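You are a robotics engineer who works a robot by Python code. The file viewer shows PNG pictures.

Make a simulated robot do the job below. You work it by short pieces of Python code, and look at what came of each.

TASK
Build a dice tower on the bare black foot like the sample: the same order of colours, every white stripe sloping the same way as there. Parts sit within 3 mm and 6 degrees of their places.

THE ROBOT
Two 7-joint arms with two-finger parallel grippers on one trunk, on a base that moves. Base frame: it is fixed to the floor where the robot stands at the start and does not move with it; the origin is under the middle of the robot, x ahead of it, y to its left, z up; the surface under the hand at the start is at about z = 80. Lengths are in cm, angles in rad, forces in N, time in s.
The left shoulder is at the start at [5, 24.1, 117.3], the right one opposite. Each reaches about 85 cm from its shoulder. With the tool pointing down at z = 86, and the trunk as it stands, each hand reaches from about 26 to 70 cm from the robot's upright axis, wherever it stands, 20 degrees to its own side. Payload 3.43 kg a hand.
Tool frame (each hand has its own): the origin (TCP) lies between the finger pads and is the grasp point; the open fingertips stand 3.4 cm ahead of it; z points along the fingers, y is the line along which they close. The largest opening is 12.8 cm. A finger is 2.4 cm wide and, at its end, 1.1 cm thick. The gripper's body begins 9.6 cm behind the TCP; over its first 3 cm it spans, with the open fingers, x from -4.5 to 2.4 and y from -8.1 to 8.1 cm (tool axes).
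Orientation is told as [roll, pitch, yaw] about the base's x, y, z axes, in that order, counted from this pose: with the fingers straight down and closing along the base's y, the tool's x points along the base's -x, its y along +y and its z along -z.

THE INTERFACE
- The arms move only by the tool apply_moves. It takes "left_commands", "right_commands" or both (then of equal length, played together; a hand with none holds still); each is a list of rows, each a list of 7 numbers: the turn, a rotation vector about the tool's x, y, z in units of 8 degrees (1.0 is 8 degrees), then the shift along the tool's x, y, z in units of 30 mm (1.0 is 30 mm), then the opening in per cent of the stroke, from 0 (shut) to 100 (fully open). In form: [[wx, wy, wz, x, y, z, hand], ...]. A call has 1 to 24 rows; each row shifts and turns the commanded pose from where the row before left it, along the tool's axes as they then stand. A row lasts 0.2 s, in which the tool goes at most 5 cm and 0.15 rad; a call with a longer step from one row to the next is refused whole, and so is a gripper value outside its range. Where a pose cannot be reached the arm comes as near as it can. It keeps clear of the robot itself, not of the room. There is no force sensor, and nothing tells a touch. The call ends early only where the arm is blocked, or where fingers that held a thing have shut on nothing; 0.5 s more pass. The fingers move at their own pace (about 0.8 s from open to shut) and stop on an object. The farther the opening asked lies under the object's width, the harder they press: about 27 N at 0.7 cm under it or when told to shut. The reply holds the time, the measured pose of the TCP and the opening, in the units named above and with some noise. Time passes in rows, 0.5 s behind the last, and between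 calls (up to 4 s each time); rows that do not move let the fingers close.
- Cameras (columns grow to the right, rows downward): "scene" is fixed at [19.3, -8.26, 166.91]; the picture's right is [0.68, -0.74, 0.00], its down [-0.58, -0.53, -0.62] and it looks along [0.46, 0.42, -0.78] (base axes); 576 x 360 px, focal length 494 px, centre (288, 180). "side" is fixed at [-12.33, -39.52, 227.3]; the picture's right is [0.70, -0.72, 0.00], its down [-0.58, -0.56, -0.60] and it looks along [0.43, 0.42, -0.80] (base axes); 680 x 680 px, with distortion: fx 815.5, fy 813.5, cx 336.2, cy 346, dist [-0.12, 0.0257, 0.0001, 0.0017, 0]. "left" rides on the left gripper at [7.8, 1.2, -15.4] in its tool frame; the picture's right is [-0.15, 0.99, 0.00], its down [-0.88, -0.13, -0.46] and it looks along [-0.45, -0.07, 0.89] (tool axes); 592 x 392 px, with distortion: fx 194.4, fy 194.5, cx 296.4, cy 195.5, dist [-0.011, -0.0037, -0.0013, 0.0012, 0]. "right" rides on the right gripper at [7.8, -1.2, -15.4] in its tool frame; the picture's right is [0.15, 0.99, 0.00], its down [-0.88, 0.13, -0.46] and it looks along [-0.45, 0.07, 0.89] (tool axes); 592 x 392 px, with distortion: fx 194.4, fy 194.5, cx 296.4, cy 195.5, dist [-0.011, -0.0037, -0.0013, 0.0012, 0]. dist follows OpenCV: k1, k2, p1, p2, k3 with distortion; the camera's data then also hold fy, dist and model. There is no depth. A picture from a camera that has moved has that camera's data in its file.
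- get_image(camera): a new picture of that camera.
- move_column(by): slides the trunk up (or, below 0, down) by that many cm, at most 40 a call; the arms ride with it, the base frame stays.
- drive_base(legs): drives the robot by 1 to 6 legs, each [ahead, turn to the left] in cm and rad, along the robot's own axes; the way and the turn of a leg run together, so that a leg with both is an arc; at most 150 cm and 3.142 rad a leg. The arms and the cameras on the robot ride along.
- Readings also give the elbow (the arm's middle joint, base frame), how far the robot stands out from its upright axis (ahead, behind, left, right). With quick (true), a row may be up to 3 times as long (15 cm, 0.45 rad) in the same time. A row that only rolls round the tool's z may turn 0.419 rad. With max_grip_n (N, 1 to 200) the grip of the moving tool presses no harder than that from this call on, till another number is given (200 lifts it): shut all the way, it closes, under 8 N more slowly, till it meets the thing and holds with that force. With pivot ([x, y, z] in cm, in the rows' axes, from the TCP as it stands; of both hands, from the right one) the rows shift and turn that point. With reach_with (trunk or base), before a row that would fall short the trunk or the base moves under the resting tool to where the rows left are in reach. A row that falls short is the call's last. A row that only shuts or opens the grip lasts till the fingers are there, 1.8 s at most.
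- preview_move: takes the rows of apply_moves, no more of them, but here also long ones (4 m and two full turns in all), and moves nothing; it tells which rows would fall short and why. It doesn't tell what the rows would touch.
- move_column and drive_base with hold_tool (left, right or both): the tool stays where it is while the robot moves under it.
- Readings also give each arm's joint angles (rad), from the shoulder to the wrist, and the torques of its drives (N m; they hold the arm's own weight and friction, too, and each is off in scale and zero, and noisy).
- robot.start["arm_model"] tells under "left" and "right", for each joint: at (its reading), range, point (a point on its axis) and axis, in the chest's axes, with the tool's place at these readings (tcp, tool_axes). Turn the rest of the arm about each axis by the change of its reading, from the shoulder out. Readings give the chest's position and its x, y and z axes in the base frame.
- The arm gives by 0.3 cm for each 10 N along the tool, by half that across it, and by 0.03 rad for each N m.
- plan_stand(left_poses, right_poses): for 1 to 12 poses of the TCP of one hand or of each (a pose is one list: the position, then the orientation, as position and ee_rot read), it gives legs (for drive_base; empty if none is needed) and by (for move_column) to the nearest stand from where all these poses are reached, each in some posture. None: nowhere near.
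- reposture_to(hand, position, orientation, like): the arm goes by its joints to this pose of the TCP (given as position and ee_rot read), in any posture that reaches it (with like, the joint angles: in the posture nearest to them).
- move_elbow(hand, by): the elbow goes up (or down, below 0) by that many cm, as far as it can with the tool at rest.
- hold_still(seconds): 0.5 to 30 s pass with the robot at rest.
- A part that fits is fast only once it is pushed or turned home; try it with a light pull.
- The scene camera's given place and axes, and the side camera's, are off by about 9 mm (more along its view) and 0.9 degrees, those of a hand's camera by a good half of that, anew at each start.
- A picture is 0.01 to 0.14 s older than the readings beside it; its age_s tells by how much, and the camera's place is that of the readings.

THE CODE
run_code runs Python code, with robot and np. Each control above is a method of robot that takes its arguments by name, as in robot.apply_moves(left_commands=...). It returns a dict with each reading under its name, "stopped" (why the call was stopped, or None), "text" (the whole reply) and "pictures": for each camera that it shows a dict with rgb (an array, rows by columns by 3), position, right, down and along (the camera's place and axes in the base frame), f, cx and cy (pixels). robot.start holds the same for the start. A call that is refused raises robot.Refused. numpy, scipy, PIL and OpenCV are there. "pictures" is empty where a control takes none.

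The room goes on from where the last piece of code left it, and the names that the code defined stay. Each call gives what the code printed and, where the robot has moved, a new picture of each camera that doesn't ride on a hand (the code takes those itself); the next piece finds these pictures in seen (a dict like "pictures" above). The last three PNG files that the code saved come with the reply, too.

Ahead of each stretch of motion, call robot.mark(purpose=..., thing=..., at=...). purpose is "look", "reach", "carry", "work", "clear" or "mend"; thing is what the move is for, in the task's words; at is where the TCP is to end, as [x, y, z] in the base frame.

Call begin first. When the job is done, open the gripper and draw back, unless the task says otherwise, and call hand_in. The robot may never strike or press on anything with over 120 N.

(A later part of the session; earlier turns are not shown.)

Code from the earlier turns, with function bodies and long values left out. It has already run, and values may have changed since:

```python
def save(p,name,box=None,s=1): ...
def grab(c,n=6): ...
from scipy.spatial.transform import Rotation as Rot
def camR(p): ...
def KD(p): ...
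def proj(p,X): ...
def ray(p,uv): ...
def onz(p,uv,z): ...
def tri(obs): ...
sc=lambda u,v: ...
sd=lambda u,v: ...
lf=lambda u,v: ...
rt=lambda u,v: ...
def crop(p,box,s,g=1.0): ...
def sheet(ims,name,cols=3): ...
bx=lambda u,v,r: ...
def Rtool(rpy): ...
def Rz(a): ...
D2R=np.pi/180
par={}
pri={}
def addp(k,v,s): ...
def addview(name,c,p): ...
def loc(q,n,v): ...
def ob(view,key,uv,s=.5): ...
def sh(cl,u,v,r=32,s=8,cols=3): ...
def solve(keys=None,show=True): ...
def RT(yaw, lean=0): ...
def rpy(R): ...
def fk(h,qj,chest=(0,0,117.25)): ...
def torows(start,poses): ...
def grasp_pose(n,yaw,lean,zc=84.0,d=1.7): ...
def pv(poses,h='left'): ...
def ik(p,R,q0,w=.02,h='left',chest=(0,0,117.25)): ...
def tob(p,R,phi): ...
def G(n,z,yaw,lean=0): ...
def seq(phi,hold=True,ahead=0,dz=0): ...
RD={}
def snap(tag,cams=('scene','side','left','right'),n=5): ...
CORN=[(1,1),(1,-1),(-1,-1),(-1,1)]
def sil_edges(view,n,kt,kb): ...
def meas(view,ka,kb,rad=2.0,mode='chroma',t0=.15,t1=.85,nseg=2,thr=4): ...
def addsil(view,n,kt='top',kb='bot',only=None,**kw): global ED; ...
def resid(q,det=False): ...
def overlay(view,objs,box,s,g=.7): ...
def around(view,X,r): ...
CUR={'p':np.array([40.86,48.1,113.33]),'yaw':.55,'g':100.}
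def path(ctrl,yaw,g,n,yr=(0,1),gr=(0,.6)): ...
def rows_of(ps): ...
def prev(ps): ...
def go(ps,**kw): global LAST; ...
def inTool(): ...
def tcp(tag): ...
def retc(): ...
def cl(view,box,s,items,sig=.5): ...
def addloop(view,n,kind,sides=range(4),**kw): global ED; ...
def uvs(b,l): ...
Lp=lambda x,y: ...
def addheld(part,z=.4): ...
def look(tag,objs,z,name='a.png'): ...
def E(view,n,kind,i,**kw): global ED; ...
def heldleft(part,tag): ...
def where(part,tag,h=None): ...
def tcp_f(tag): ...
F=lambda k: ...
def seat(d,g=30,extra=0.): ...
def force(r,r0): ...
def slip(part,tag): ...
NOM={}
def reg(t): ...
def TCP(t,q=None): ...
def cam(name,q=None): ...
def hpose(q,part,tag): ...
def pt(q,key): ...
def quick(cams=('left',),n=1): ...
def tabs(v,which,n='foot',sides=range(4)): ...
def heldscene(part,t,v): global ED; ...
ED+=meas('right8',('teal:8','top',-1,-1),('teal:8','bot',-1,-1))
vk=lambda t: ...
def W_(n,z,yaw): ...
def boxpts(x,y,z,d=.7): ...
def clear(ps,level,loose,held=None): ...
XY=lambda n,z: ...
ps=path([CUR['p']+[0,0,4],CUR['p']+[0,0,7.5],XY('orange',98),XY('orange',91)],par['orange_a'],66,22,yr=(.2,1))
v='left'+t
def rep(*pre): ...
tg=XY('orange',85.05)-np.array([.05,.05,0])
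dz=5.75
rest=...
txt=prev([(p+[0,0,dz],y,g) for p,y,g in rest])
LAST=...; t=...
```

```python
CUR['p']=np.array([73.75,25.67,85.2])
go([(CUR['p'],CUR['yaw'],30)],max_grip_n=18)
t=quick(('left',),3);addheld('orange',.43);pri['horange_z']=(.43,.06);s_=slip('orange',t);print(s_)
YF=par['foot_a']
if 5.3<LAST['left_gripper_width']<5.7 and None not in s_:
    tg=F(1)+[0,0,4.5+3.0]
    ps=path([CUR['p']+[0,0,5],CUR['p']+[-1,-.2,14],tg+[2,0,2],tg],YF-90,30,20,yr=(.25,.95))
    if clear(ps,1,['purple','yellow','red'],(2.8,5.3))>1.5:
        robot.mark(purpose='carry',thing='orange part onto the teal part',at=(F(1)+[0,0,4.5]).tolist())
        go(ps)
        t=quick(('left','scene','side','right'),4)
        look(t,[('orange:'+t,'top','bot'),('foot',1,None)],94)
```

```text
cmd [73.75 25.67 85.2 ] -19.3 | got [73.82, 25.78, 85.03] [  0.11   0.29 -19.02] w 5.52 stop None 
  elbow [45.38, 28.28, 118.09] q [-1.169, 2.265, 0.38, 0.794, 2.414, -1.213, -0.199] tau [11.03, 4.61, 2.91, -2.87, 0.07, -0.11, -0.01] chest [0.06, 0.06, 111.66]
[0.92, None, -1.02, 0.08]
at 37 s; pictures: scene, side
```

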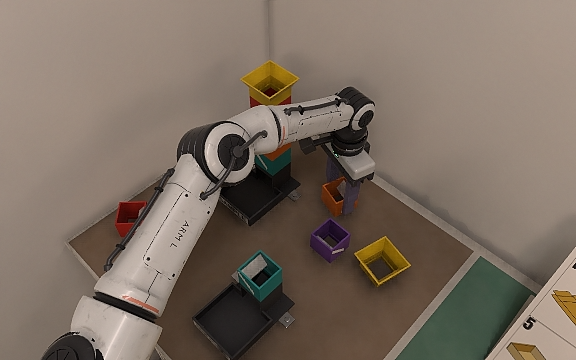

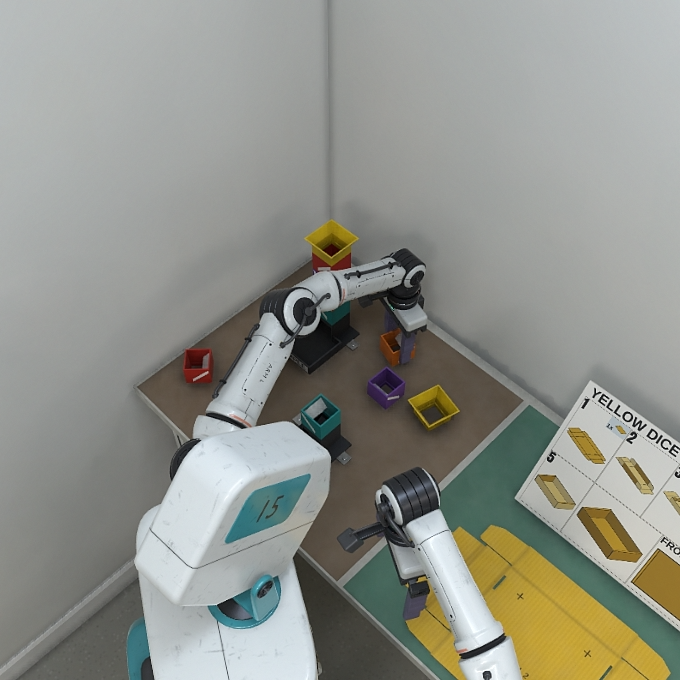

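```python
hk=lambda part:[f'h{part}_{a}' for a in('x','y','z','wx','wy','wz')]
for it in range(2): heldleft('orange',t);solve(hk('orange'),False)
rep('horange')
tg=F(1)+[0,0,4.5+3.0]-Rz((YF-90)*D2R)@[par['horange_x'],0,0]
ps=path([CUR['p']+[0,0,5],CUR['p']+[-1,-.2,14],tg+[2,0,2],tg],YF-90,30,20,yr=(.25,.95))
if clear(ps,1,['purple','yellow','red'],(2.8,5.3))>1.5:
    robot.mark(purpose='carry',thing='orange part onto the teal part',at=(F(1)+[0,0,4.5]).tolist())
    go(ps)
    t=quick(('left','scene','side','right'),4)
    look(t,[('orange:'+t,'top','bot'),('foot',1,None)],94)
```

```text
{'horange_x': -0.06, 'horange_y': 0.01, 'horange_z': 0.35, 'horange_wx': 0.01, 'horange_wy': -0.61, 'horange_wz': 0.04}
{'tower': 2.2, 'samp': 4.3, 'purple': 3.4, 'yellow': 9.3, 'red': 25.6, 'wall': 28.9} max step 2.7 max turn 6.6
cmd [46.65 22.49 98.5 ] -91.05 | got [46.69, 22.43, 98.35] [ -0.17   0.11 -90.87] w 5.52 stop None 
  elbow [27.15, 45.23, 122.94] q [0.559, 2.0, -0.417, 2.166, 1.972, -1.518, -0.667] tau [3.55, 7.73, 5.79, -1.41, 0.07, -0.08, -0.01] chest [0.03, -0.08, 111.52]
at 42 s; pictures: scene, side, a.png
```

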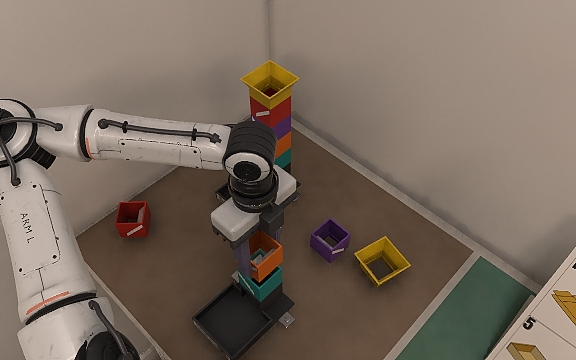

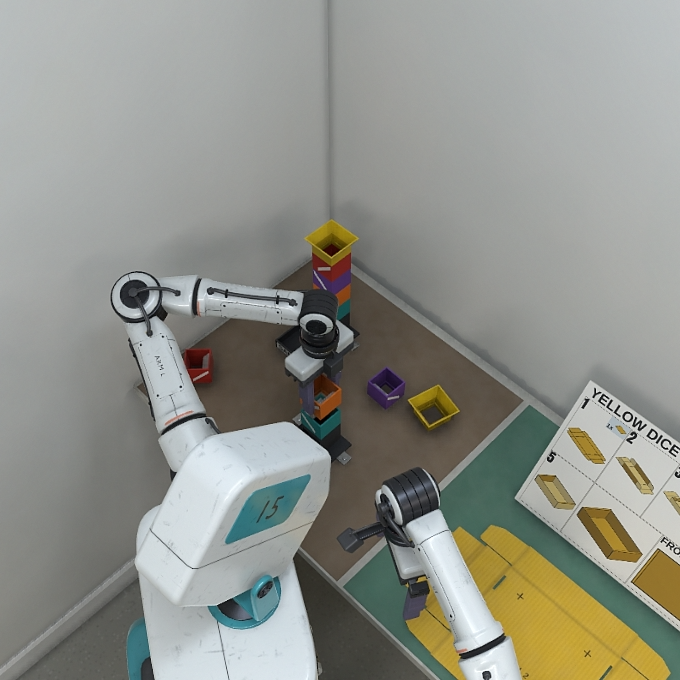

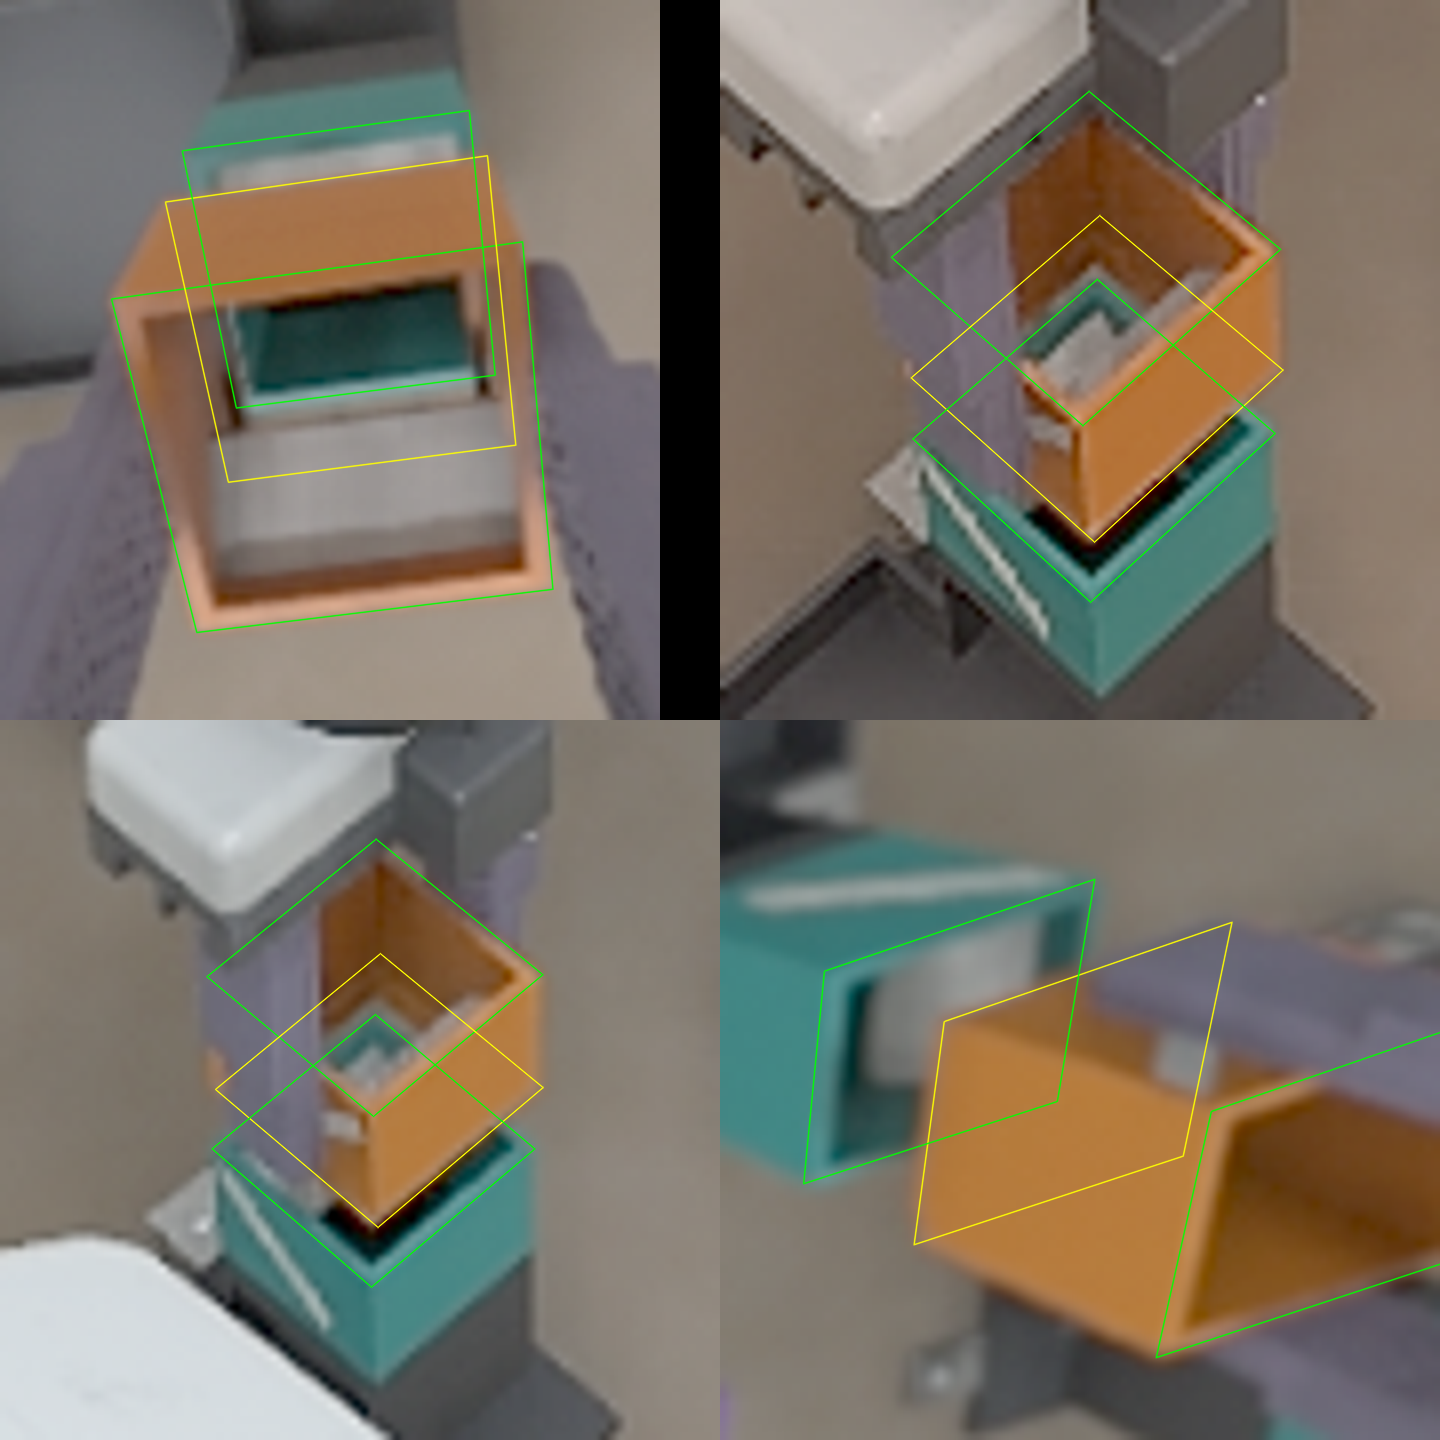

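```python
_loc0=loc
def loc(q,n,v):
    X=_loc0(q,n,v);X[2]+=q.get(n+'_dz',0);return X
def addT(k):
    for a,v_,s in [('x',par['foot_x'],.15),('y',par['foot_y'],.15),('a',par['foot_a'],1),('dz',0,.15)]: addp(f'T{k}_{a}',v_,s)
def heldscene(part,t,v,k=1):
    global ED
    n=f'{part}:{t}';s=lambda i:(i+k)%4
    ED=[e for e in ED if not(e[0]==v and e[1][0]==n)]
    E(v,n,'in',s(1),mode='lum',rad=1.5);E(v,n,'in',s(0),mode='lum',rad=1.5,t0=.3);E(v,n,'bot',s(1),rad=1.8,mode='lum');ED+=meas(v,(n,'top',*CORN[s(1)]),(n,'bot',*CORN[s(1)]))
    E(v,n,'in',s(2),mode='lum',rad=1.5,t0=.05,t1=.25,nseg=1);E(v,n,'bot',s(2),mode='lum',rad=1.5,t0=.05,t1=.25,nseg=1)
def towerscene(k,v,free=False):
    global ED
    n=f'T{k}';ED=[e for e in ED if not(e[0]==v and e[1][0]==n)]
    if free: addloop(v,n,f'i{k}',mode='lum',rad=1.3);addloop(v,n,k,[0,3],rad=1.5)
    else: E(v,n,f'i{k}',1,mode='lum',rad=1.3);E(v,n,f'i{k}',2,mode='lum',rad=1.3,t0=.05,t1=.3,nseg=1)
    ED+=meas(v,(n,k,1,-1),(n,k-1,1,-1));addloop(v,n,k-1,[1,2],rad=1.8)
addT(1);towerscene(1,'scene14',True);towerscene(1,'right14',True);tabs('right14','m')
addloop('left13','T1','i1',mode='lum',rad=1.5);addloop('left13','T1',1,[0,2,3]);tabs('left13','m');addloop('left13','T1',0,[1])
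for it in range(2):
    for c in('scene','side','right'): heldscene('orange',t,c+t,-1);towerscene(1,c+t)
    tabs('right'+t,'m');heldleft('orange',t);tabs('left'+t,'p');addloop('left'+t,'T1','i1',[1],mode='lum',rad=1.5,t0=.2,t1=.8);addloop('left'+t,'T1',0,[3])
    solve(show=False)
resid(par,True);rep('T1','horange','foot','left_','H','zt','hf');b=where('orange',t)
TT=lambda k:loc(par,f'T{k}',(0,0,par['hf']+k*par['H']))
print(TT(1)-b,TCP(t)[0])
```

```text
scene0 pts rms 0.49 []
side0 pts rms 0.38 []
left0 pts rms 0.56 [(('orange', 'top', -1, 1), array([-0.9,  1.6]))]
left0 26 edges rms 0.29 []
right0 pts rms 0.62 [(('foot', 'tray', 0, -1), array([1.6, 1.7]))]
right0 22 edges rms 0.24 []
scene1 pts rms 0.29 []
scene1 69 edges rms 0.31 [(('teal', 'top', 1, -1), ('bot', 1, -1), -1.3), (('purple', 'top', 1, 1), ('top', 1, -1), -1.6)]
side1 pts rms 0.14 []
side1 54 edges rms 0.17 []
left1 pts rms 0.32 []
left1 26 edges rms 0.29 []
right1 12 edges rms 0.25 []
scene2 pts rms 0.16 []
side2 pts rms 0.27 []
left2 pts rms 0.27 []
left2 24 edges rms 0.2 []
scene3 9 edges rms 0.48 [(('tealb', 'bot', -1, 1), ('top', -1, 1), -1.2)]
side3 9 edges rms 0.22 []
left3 pts rms 0.38 []
left3 16 edges rms 0.08 []
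left4 11 edges rms 0.14 []
scene6 14 edges rms 0.07 []
side6 8 edges rms 0.1 []
left6 24 edges rms 0.15 []
right6 21 edges rms 0.26 []
left7 4 edges rms 0.1 []
left8 20 edges rms 0.14 []
scene8 10 edges rms 0.08 []
side8 8 edges rms 0.1 []
right8 20 edges rms 0.24 []
left9 4 edges rms 0.1 []
scene9 10 edges rms 0.09 []
left10 3 edges rms 0.18 []
scene10 10 edges rms 0.15 []
left11 4 edges rms 0.08 []
scene11 10 edges rms 0.09 []
left12 4 edges rms 0.12 []
scene12 10 edges rms 0.13 []
left13 20 edges rms 0.1 []
left14 32 edges rms 0.15 []
scene14 16 edges rms 0.18 []
right14 19 edges rms 0.43 [(('foot', 'tabm', 1, -1), ('tabm', -1, -1), 1.4)]
left17 15 edges rms 0.2 []
left18 23 edges rms 0.14 []
scene18 17 edges rms 0.31 [(('orange:18', 'in', -1, 1), ('in', 1, 1), 1.0)]
side18 17 edges rms 0.35 [(('orange:18', 'in', -1, 1), ('in', 1, 1), 1.3)]
right18 18 edges rms 0.36 [(('orange:18', 'bot', 1, 1), ('bot', 1, -1), 1.0)]
{'left_t0': 0.23, 'left_r0': 0.2, 'left_t1': -0.16, 'left_r1': 0.58, 'left_t2': -0.06, 'left_r2': -0.13, 'zt': 79.98, 'H': 4.87, 'hf': 6.26, 'Hy': 3.96, 'Hc': 2.0, 'foot_x': 46.64, 'foot_y': 22.52, 'foot_a': -1.03, 'horange_x': -0.05, 'horange_y': 0.01, 'horange_z': 0.4, 'horange_wx': -0.28, 'horange_wy': -0.64, 'horange_wz': 0.01, 'T1_x': 46.66, 'T1_y': 22.56, 'T1_a': -0.79, 'T1_dz': 0.1}
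shoulder centre [46.7  22.4  93.87] rpy [ -0.46  -0.46 -90.82] foot 46.64040195282416 22.515409304897787 -1.0273956989895516 86.23372251274094
[-0.04  0.16 -2.66] [46.73 22.39 98.34]
at 42 s; pictures: none, as the robot has not moved
```

```python
def measure(part,k,kq,tab,h=None):
    t=quick(('left','scene','side'),3)
    for it in range(2):
        for c in('scene','side'): heldscene(part,t,c+t,kq)
        tabs('left'+t,tab);solve(vk(t),False)
    p,R=hpose(par,part,t);d=TT(k)-(p+R@[0,0,-(h or par['H'])]);print(t,'to go',d,'rpy',Rot.from_matrix(R).as_euler('xyz')/D2R);return t,d
go(path([CUR['p']+TT(1)-b+[0,0,1.15]],CUR['yaw'],30,3))
t,d=measure('orange',1,-1,'p');t_free=t
if np.abs(d[:2]).max()<.16:
    seat(d*[.7,.7,1],extra=.1)
    t,d=measure('orange',1,-1,'p');print(force(LAST,RD[t_free]),slip('orange',t))
    sheet([overlay('left'+t,[('orange:'+t,'top','bot')],(235,125,345,245),6,.55)]+[overlay(c+t,[('T1',1,2)],around(c+t,F(1),45),8,.55) for c in('scene',)],'a.png',2)
```

```text
cmd [46.61 22.66 96.99] -91.05 | got [46.62, 22.68, 96.94] [ -0.23   0.06 -90.87] w 5.52 stop None 
  elbow [27.02, 45.26, 122.88] q [0.571, 2.005, -0.482, 2.185, 1.944, -1.473, -0.67] tau [3.51, 7.61, 5.2, -1.22, 0.03, 0.02, 0.01] chest [0.05, -0.08, 111.52]
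19 to go [ 0.04 -0.13 -1.16] rpy [ -0.49  -0.52 -90.81]
cmd [46.64 22.57 95.73] -91.05 | got [46.81, 22.58, 95.7] [ -0.11   0.17 -90.87] w 5.52 stop None 
  elbow [27.11, 45.25, 122.48] q [0.56, 1.993, -0.508, 2.197, 1.915, -1.442, -0.658] tau [2.79, 7.58, 5.63, -0.93, 0.01, -0.03, 0.04] chest [0.04, -0.08, 111.52]
20 to go [0.03 0.04 0.08] rpy [ -0.43  -0.43 -90.83]
[-0.48 -0.18 -0.26] [0.18, -0.01, -0.03, -0.09]
at 44 s; pictures: scene, side, a.png
```

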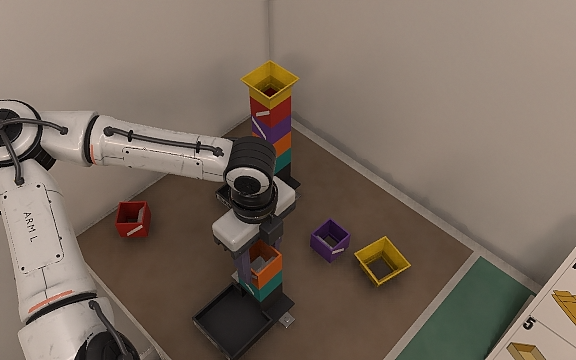

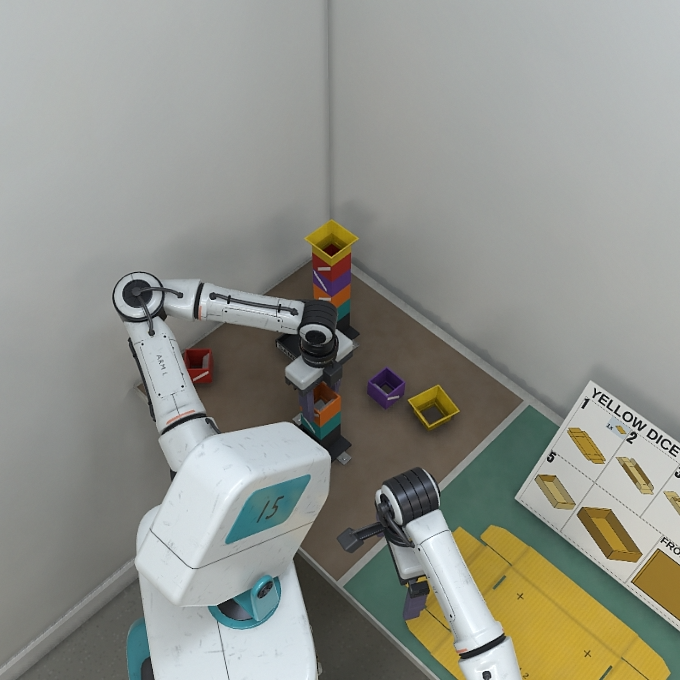

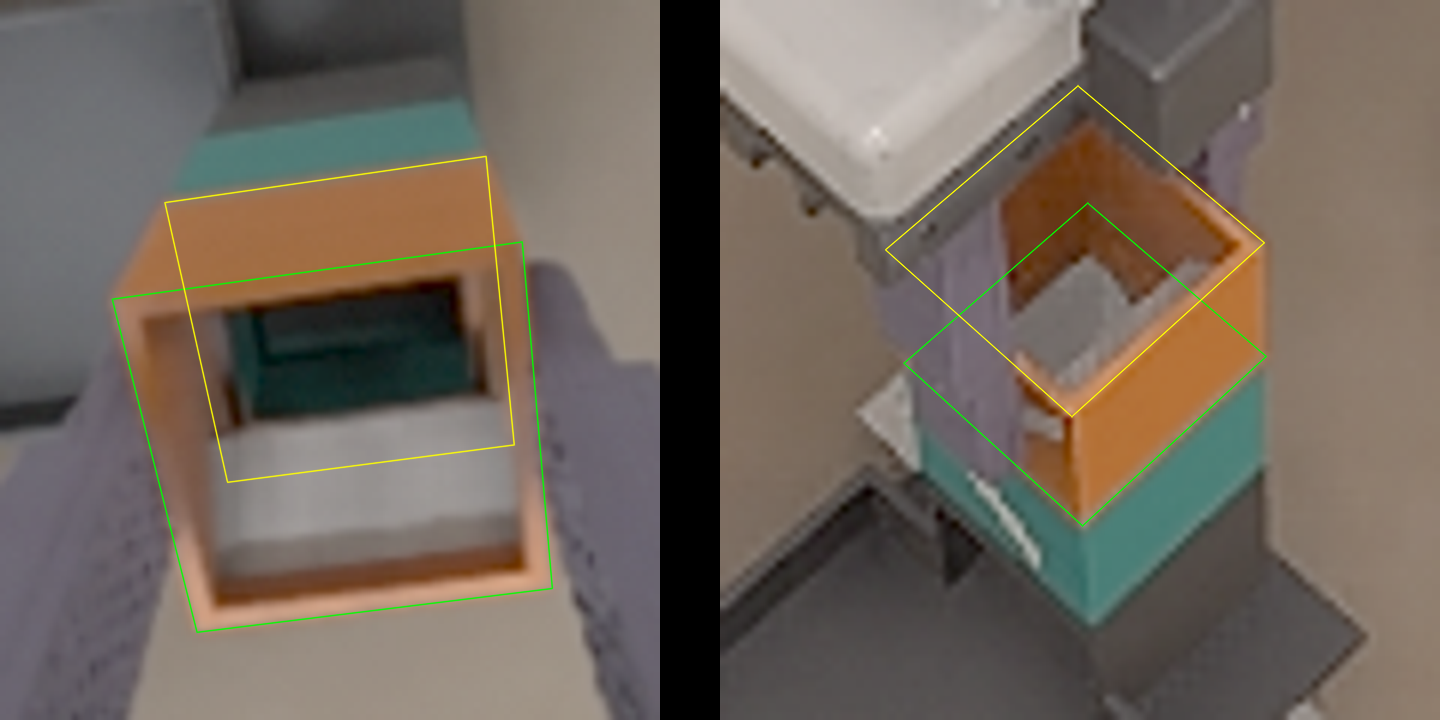

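```python
p=CUR['p']-[0,0,.22]
go([(p,CUR['yaw'],30)]);t,d=measure('orange',1,-1,'p');print(force(LAST,RD[t_free]))
robot.mark(purpose='clear',thing='orange part',at=(p+[0,0,6]).tolist())
go([(p,CUR['yaw'],66)])
t_rel=quick(('left',),3)
ps=path([CUR['p']+[0,0,4],CUR['p']+[0,0,7.5],XY('purple',101),XY('purple',90.5)],par['purple_a'],66,19,yr=(.22,1))
if clear(ps,2,['purple','yellow','red'])>1:
    robot.mark(purpose='reach',thing='purple part',at=XY('purple',85).tolist())
    go(ps)
    t=quick(('left','scene','side','right'),4)
    sheet([overlay('left'+t,[('purple','top','bot'),('yellow','ytop',None)],(140,70,380,250),4),overlay('scene'+t,[('T1',2,1)],around('scene'+t,F(1),40),9)],'a.png',2)
```

```text
cmd [46.64 22.57 95.51] -91.05 | got [46.8, 22.57, 95.69] [ -0.06   0.23 -90.81] w 5.52 stop None 
  elbow [27.11, 45.25, 122.48] q [0.56, 1.993, -0.508, 2.199, 1.911, -1.44, -0.654] tau [1.96, 7.02, 4.19, -0.6, -0.02, 0.29, 0.03] chest [-0.0, -0.1, 111.53]
21 to go [0.03 0.03 0.1 ] rpy [ -0.26  -0.41 -90.77]
[ 0.13 -0.04 -5.05]
cmd [46.64 22.57 95.51] -91.05 | got [46.7, 22.46, 95.52] [ -0.06   0.23 -90.7 ] w 8.46 stop None 
  elbow [27.11, 45.25, 122.48] q [0.559, 1.993, -0.513, 2.203, 1.906, -1.435, -0.653] tau [3.63, 7.91, 5.12, -0.96, 0.03, 0.06, 0.02] chest [0.04, -0.08, 111.51]
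{'tower': 1.4, 'samp': 9.8, 'purple': 2.1, 'yellow': 2.5, 'red': 26.5, 'wall': 30.2} max step 2.3 max turn 7.8
cmd [63.87 20.19 90.5 ] -2.16 | got [63.86, 20.31, 90.49] [ 0.34  0.17 -1.89] w 8.46 stop None 
  elbow [39.71, 33.1, 125.99] q [-0.585, 2.208, 0.115, 1.499, 2.196, -1.126, 0.518] tau [8.48, 7.96, 4.81, -2.45, 0.05, 0.09, 0.01] chest [0.03, -0.08, 111.53]
at 49 s; pictures: scene, side, a.png
```

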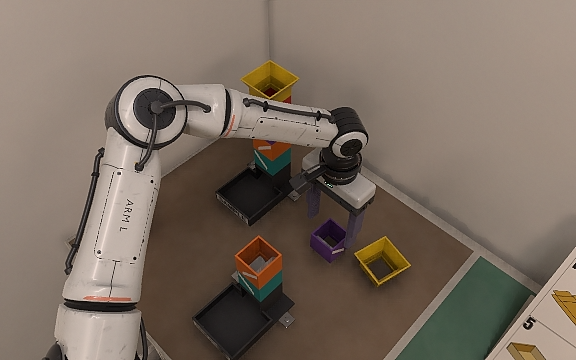

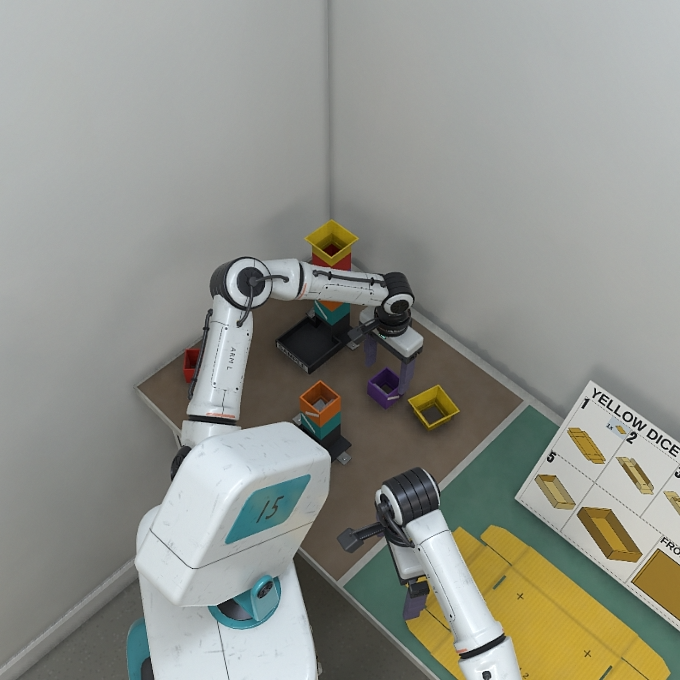

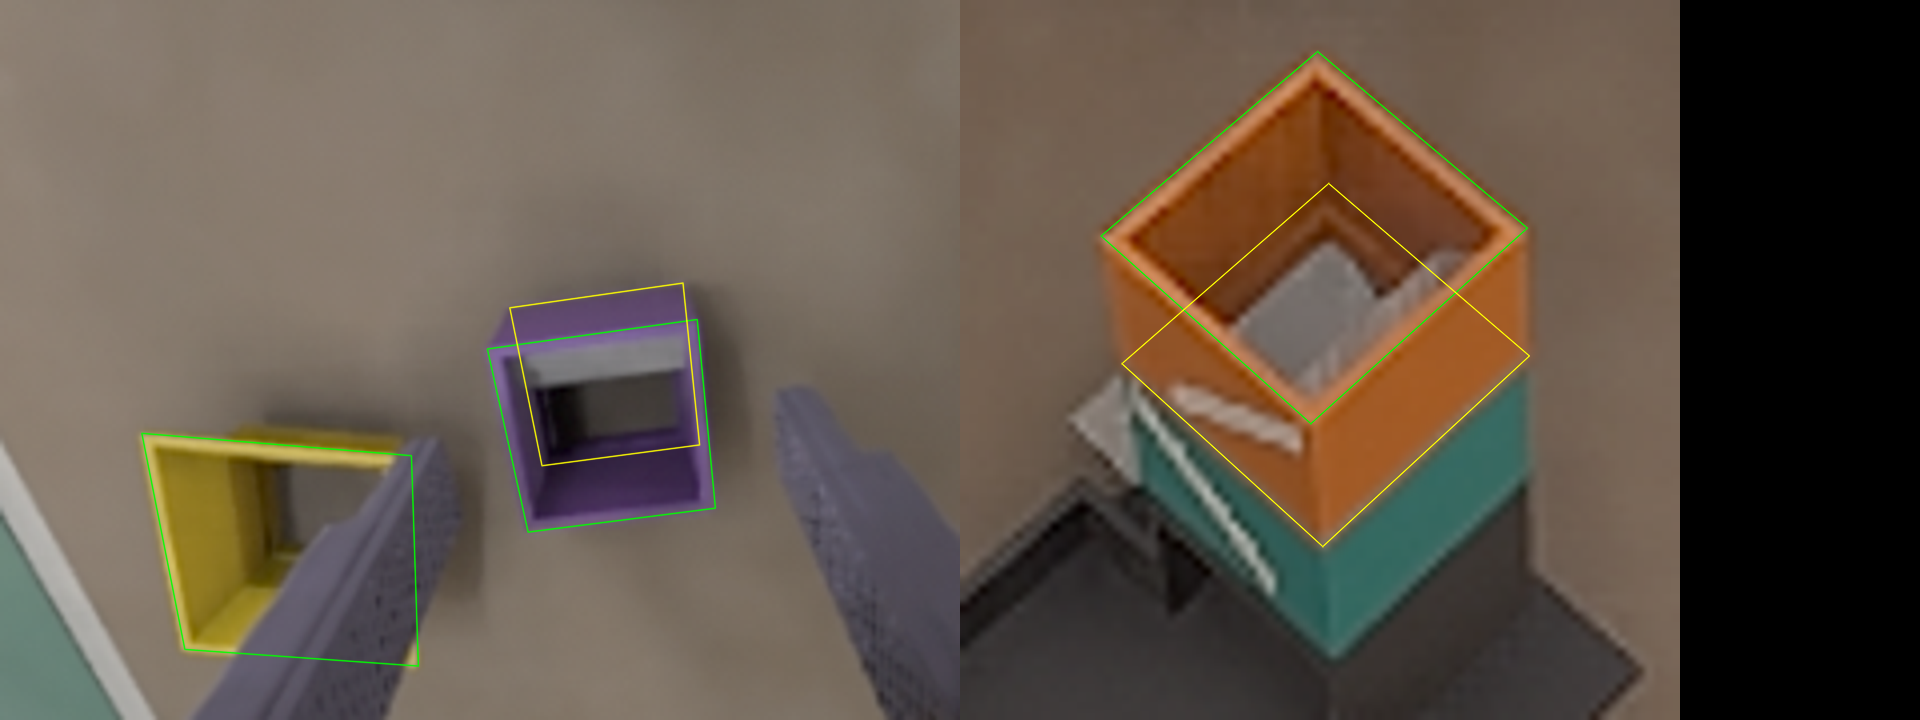

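```python
def addlevel(k,t,t_rel,tab):
    addT(k)
    for it in range(2):
        for c in('scene','side','right'): towerscene(k,c+t,True)
        tabs('right'+t,'m');v='left'+t_rel;addloop(v,f'T{k}',f'i{k}',mode='lum',rad=1.5);tabs(v,tab)
        solve([f'T{k}_{a}' for a in('x','y','a','dz')]+vk(t_rel)+[f'right{t}_{a}{i}' for a in 'tr' for i in range(3)],False)
    rep(f'T{k}_','foot')
addlevel(2,t,t_rel,'p')
tg=XY('purple',85.1)
ps=path([tg],par['purple_a']-.2,56,6,gr=(0,.1))
clear(ps,2,['purple','yellow','red'])
go(ps)
t=quick(('left','scene'),3)
overlay('left'+t,[('purple','top','bot'),('yellow','ytop',None)],(130,100,400,280),4).save('a.png')
```

```text
{'foot_x': 46.64, 'foot_y': 22.52, 'foot_a': -1.03, 'T2_x': 46.65, 'T2_y': 22.55, 'T2_a': -0.85, 'T2_dz': 0.01}
{'tower': 5.6, 'samp': 10.3, 'purple': 0.8, 'yellow': 0.9, 'red': 32.5, 'wall': 35.5} max step 1.2 max turn 0.0
cmd [63.87 20.19 85.1 ] -2.36 | got [64.03, 20.31, 85.03] [ 0.29  0.17 -2.41] w 7.22 stop None 
  elbow [41.1, 32.32, 124.02] q [-0.73, 2.201, 0.131, 1.492, 2.183, -1.0, 0.517] tau [9.31, 6.33, 4.58, -2.35, -0.03, -0.17, 0.01] chest [-0.18, 0.02, 111.64]
at 51 s; pictures: scene, side, a.png
```

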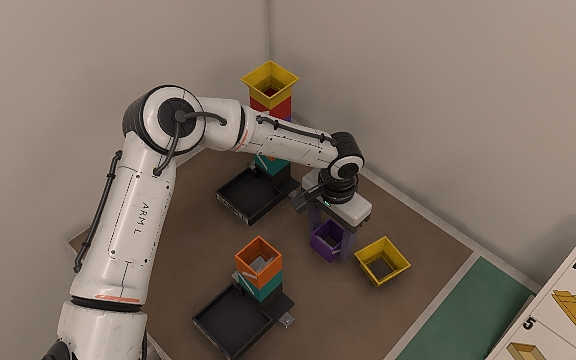

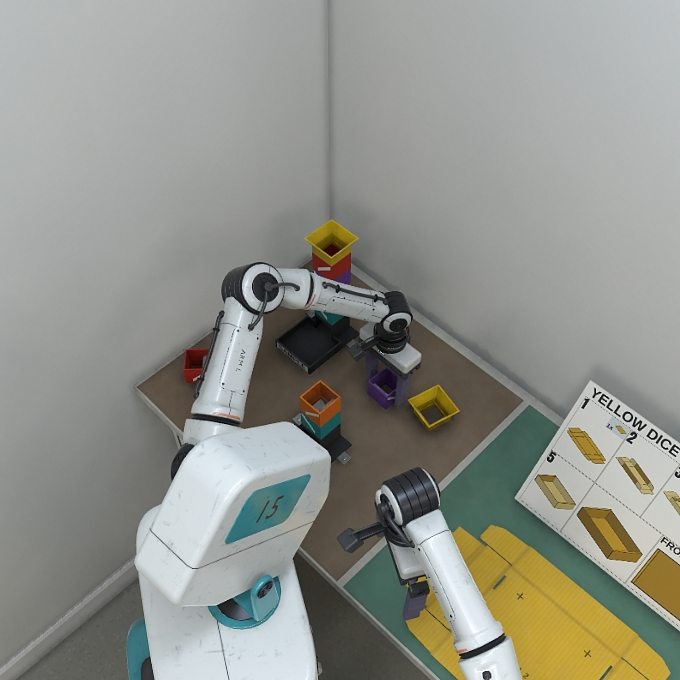

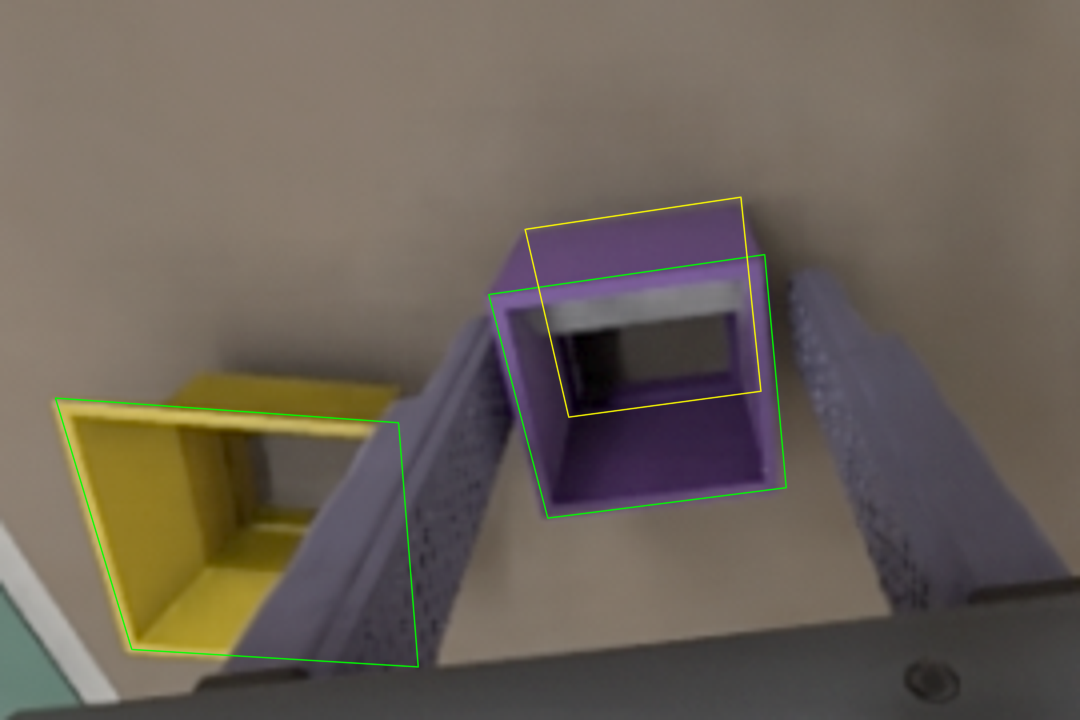

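```python
def grip(part,hz):
    go([(CUR['p'],CUR['yaw'],30)],max_grip_n=18)
    t=quick(('left',),3);addheld(part,hz);pri[f'h{part}_z']=(hz,.08);pri[f'h{part}_wy']=(0,.4);pri[f'h{part}_wx']=(0,.15);par[f'h{part}_x']=-.05
    for it in range(3): heldleft(part,t);solve(hk(part),False)
    rep('h'+part);print(slip(part,t));return t
t=grip('purple',.45)
if 5.3<LAST['left_gripper_width']<5.7:
    tg=TT(2)+[0,0,4.5+2.6]-Rz((YF-90)*D2R)@[par['hpurple_x'],0,0]
    ps=path([CUR['p']+[0,0,6],CUR['p']+[-1,0,19],tg+[3,0,2.5],tg],YF-90.1,30,19,yr=(.2,.97))
    if clear(ps,2,['yellow','red'],(2.8,5.3))>1.3:
        robot.mark(purpose='carry',thing='purple part onto the orange part',at=(TT(2)+[0,0,4.5]).tolist())
        go(ps)
        t=quick(('left','scene','side','right'),4)
        look(t,[('purple:'+t,'top','bot'),('T2',2,None)],98.5)
```

```text
cmd [63.87 20.19 85.1 ] -2.36 | got [64.05, 20.3, 85.03] [ 0.17  0.   -2.46] w 5.5 stop None 
  elbow [41.41, 32.67, 124.23] q [-0.726, 2.197, 0.129, 1.496, 2.18, -0.997, 0.517] tau [9.66, 6.54, 4.27, -1.74, -0.02, 0.05, 0.04] chest [-0.17, 0.02, 111.64]
{'hpurple_x': -0.18, 'hpurple_y': 0.01, 'hpurple_z': 0.44, 'hpurple_wx': -0.01, 'hpurple_wy': -0.29, 'hpurple_wz': 0.15}
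[0.01, 0.19, 0.01, 0.09]
{'tower': 1.8, 'samp': 9.9, 'yellow': 1.7, 'red': 27.4, 'wall': 30.2} max step 2.5 max turn 7.9
cmd [ 46.64  22.38 103.09] -91.15 | got [46.82, 22.25, 103.02] [ -0.11   0.23 -90.99] w 5.5 stop None 
  elbow [28.16, 45.21, 121.49] q [0.572, 1.936, -0.243, 2.096, 2.018, -1.716, -0.639] tau [3.14, 8.0, 5.83, -2.08, 0.08, -0.17, 0.03] chest [0.05, -0.03, 111.55]
at 57 s; pictures: scene, side, a.png
```

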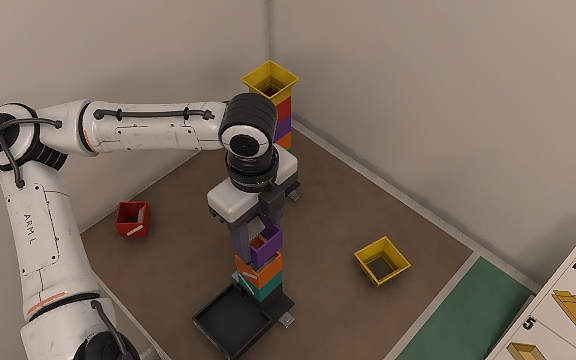

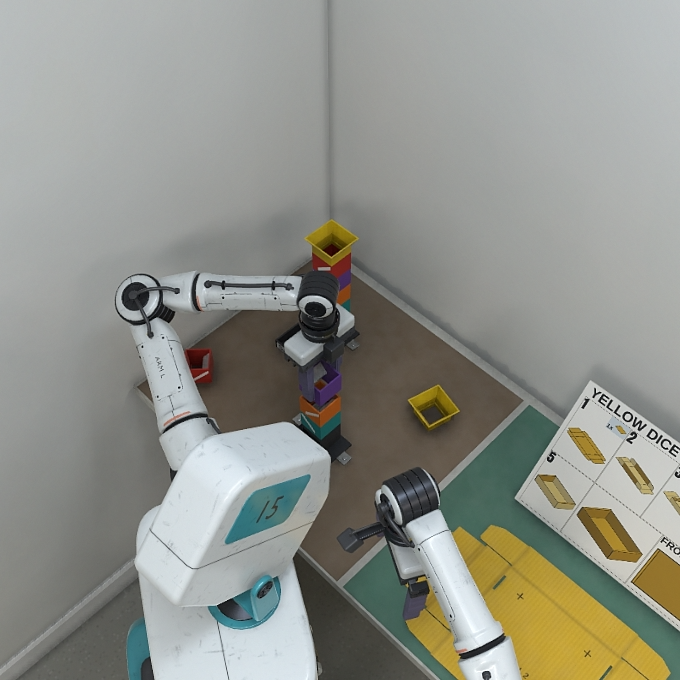

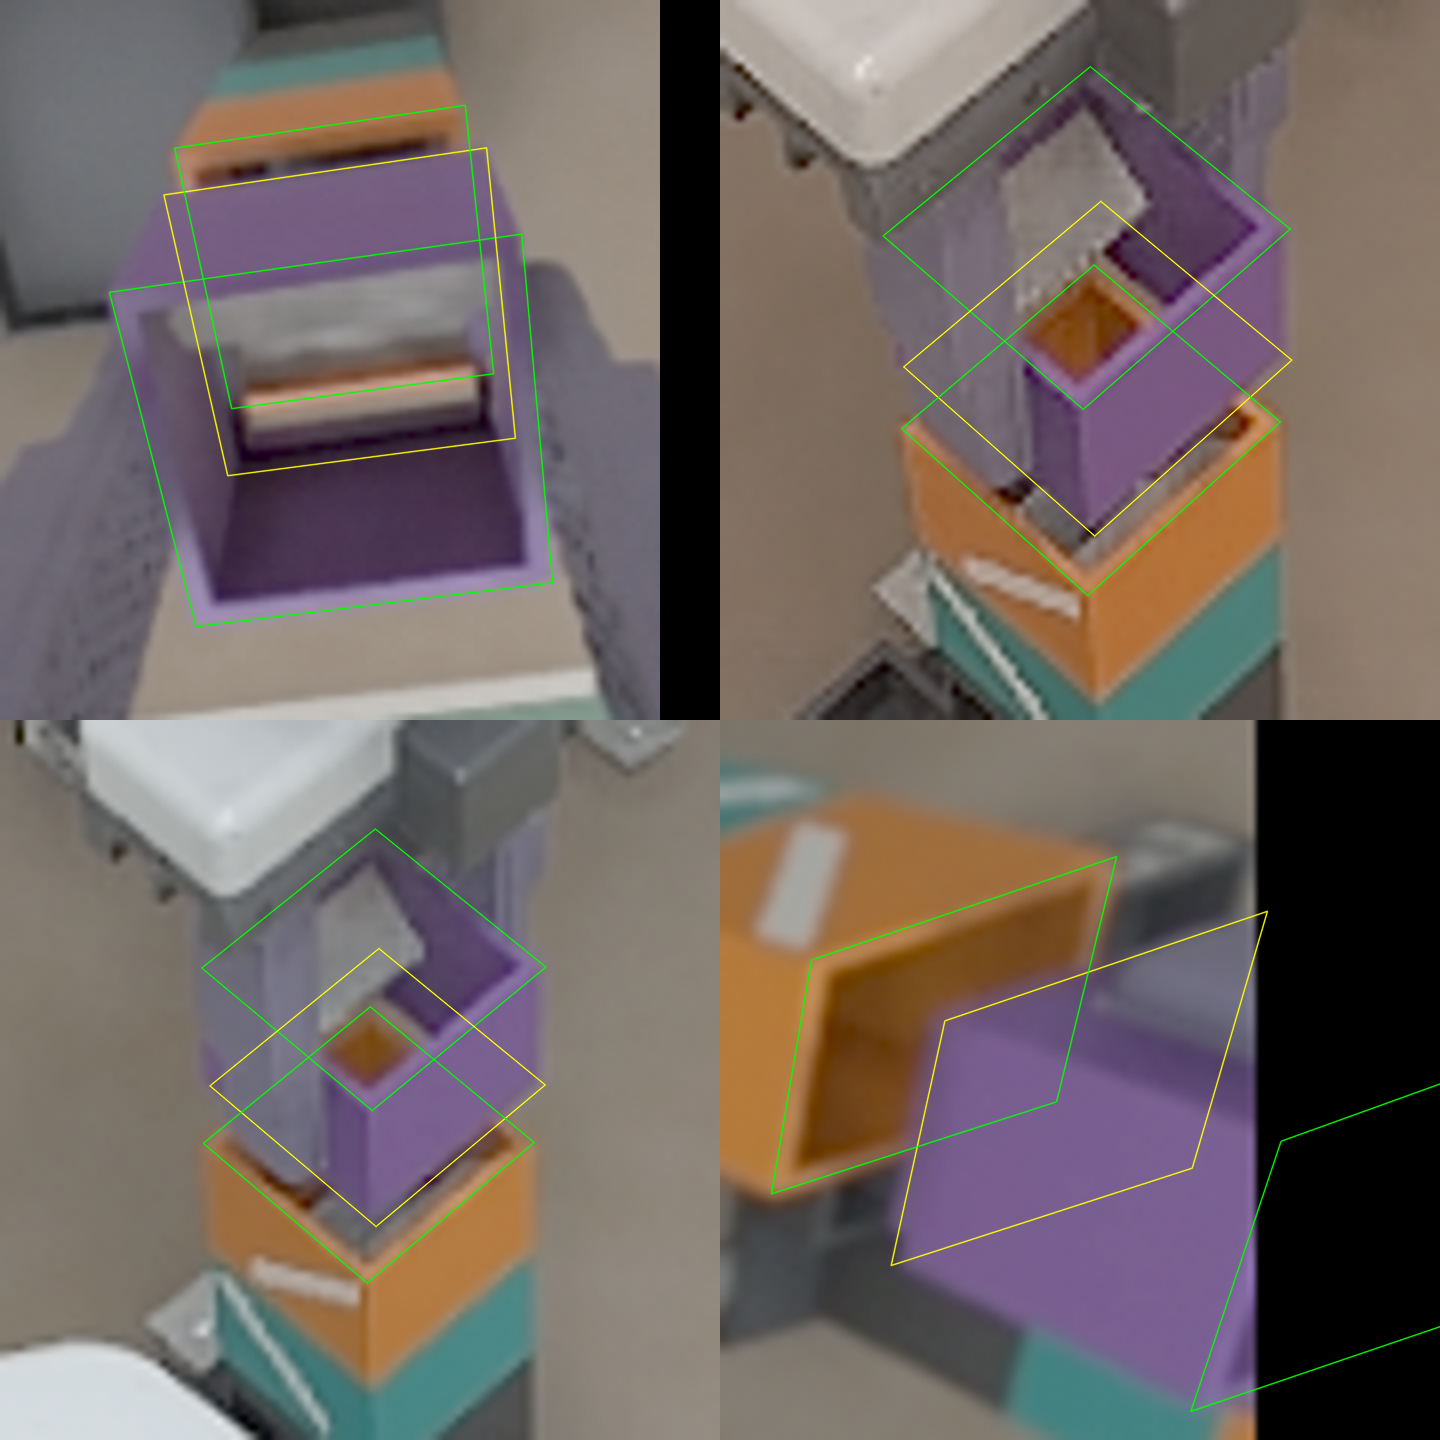

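```python
def hoverfit(part,t,k,kq,tab):
    near={-1:3,1:1,0:2}[kq]
    for it in range(3):
        for c in('scene','side'): heldscene(part,t,c+t,kq)
        v='left'+t;heldleft(part,t);tabs(v,tab);addloop(v,f'T{k}',f'i{k}',[near,(near+2)%4] if kq else [near],mode='lum',rad=1.5,t0=.2,t1=.8);addloop(v,f'T{k}',k-1,[near])
        solve(vk(t)+hk(part),False)
    p,R=hpose(par,part,t);d=TT(k)-(p+R@[0,0,-par['H']]);print(t,'to go',d,'rpy',Rot.from_matrix(R).as_euler('xyz')/D2R,'tcp',TCP(t)[0]);rep('h'+part);return d
d=hoverfit('purple',t,2,-1,'p')
def insert(part,k,kq,tab,d):
    global t,t_free
    go(path([CUR['p']+d*[.5,.5,1]+[0,0,1.1]],CUR['yaw'],30,3))
    t,d=measure(part,k,kq,tab);t_free=t
    if np.abs(d[:2]).max()<.16:
        seat(d*[.7,.7,1],extra=.25)
        t,d=measure(part,k,kq,tab);print(force(LAST,RD[t_free]),slip(part,t))
    sheet([overlay('left'+t,[(part+':'+t,'top','bot')],(235,125,345,245),6,.55)]+[overlay(c+t,[(f'T{k}',k,k+1)],around(c+t,F(k),45),8,.55) for c in('scene',)],'a.png',2)
if np.abs(d[:2]).max()<.25: insert('purple',2,-1,'p',d)
```

```text
26 to go [-0.15  0.09 -2.53] rpy [ -0.07  -0.13 -90.76] tcp [ 46.79  22.28 102.95]
{'hpurple_x': -0.19, 'hpurple_y': 0.01, 'hpurple_z': 0.45, 'hpurple_wx': -0.01, 'hpurple_wy': -0.34, 'hpurple_wz': 0.24}
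cmd [ 46.57  22.43 101.66] -91.15 | got [46.68, 22.44, 101.54] [ -0.23   0.11 -90.93] w 5.5 stop None 
  elbow [28.11, 45.58, 121.28] q [0.606, 1.939, -0.318, 2.121, 1.997, -1.677, -0.641] tau [3.95, 7.82, 5.57, -1.08, -0.04, 0.06, -0.01] chest [0.08, -0.02, 111.55]
27 to go [-0.03  0.01 -0.98] rpy [ -0.22  -0.16 -90.61]
cmd [ 46.54  22.44 100.43] -91.15 | got [46.59, 22.41, 100.35] [  0.     0.17 -90.81] w 5.5 stop None 
  elbow [27.75, 45.73, 121.56] q [0.62, 1.941, -0.368, 2.142, 1.976, -1.641, -0.639] tau [3.34, 7.65, 4.64, -1.03, -0.03, 0.03, 0.01] chest [0.06, -0.03, 111.55]
28 to go [0.   0.02 0.03] rpy [ -0.08  -0.14 -90.62]
[ 0.28  0.8  -2.78] [0.04, -0.01, -0.27, -0.08]
at 59 s; pictures: scene, side, a.png
```

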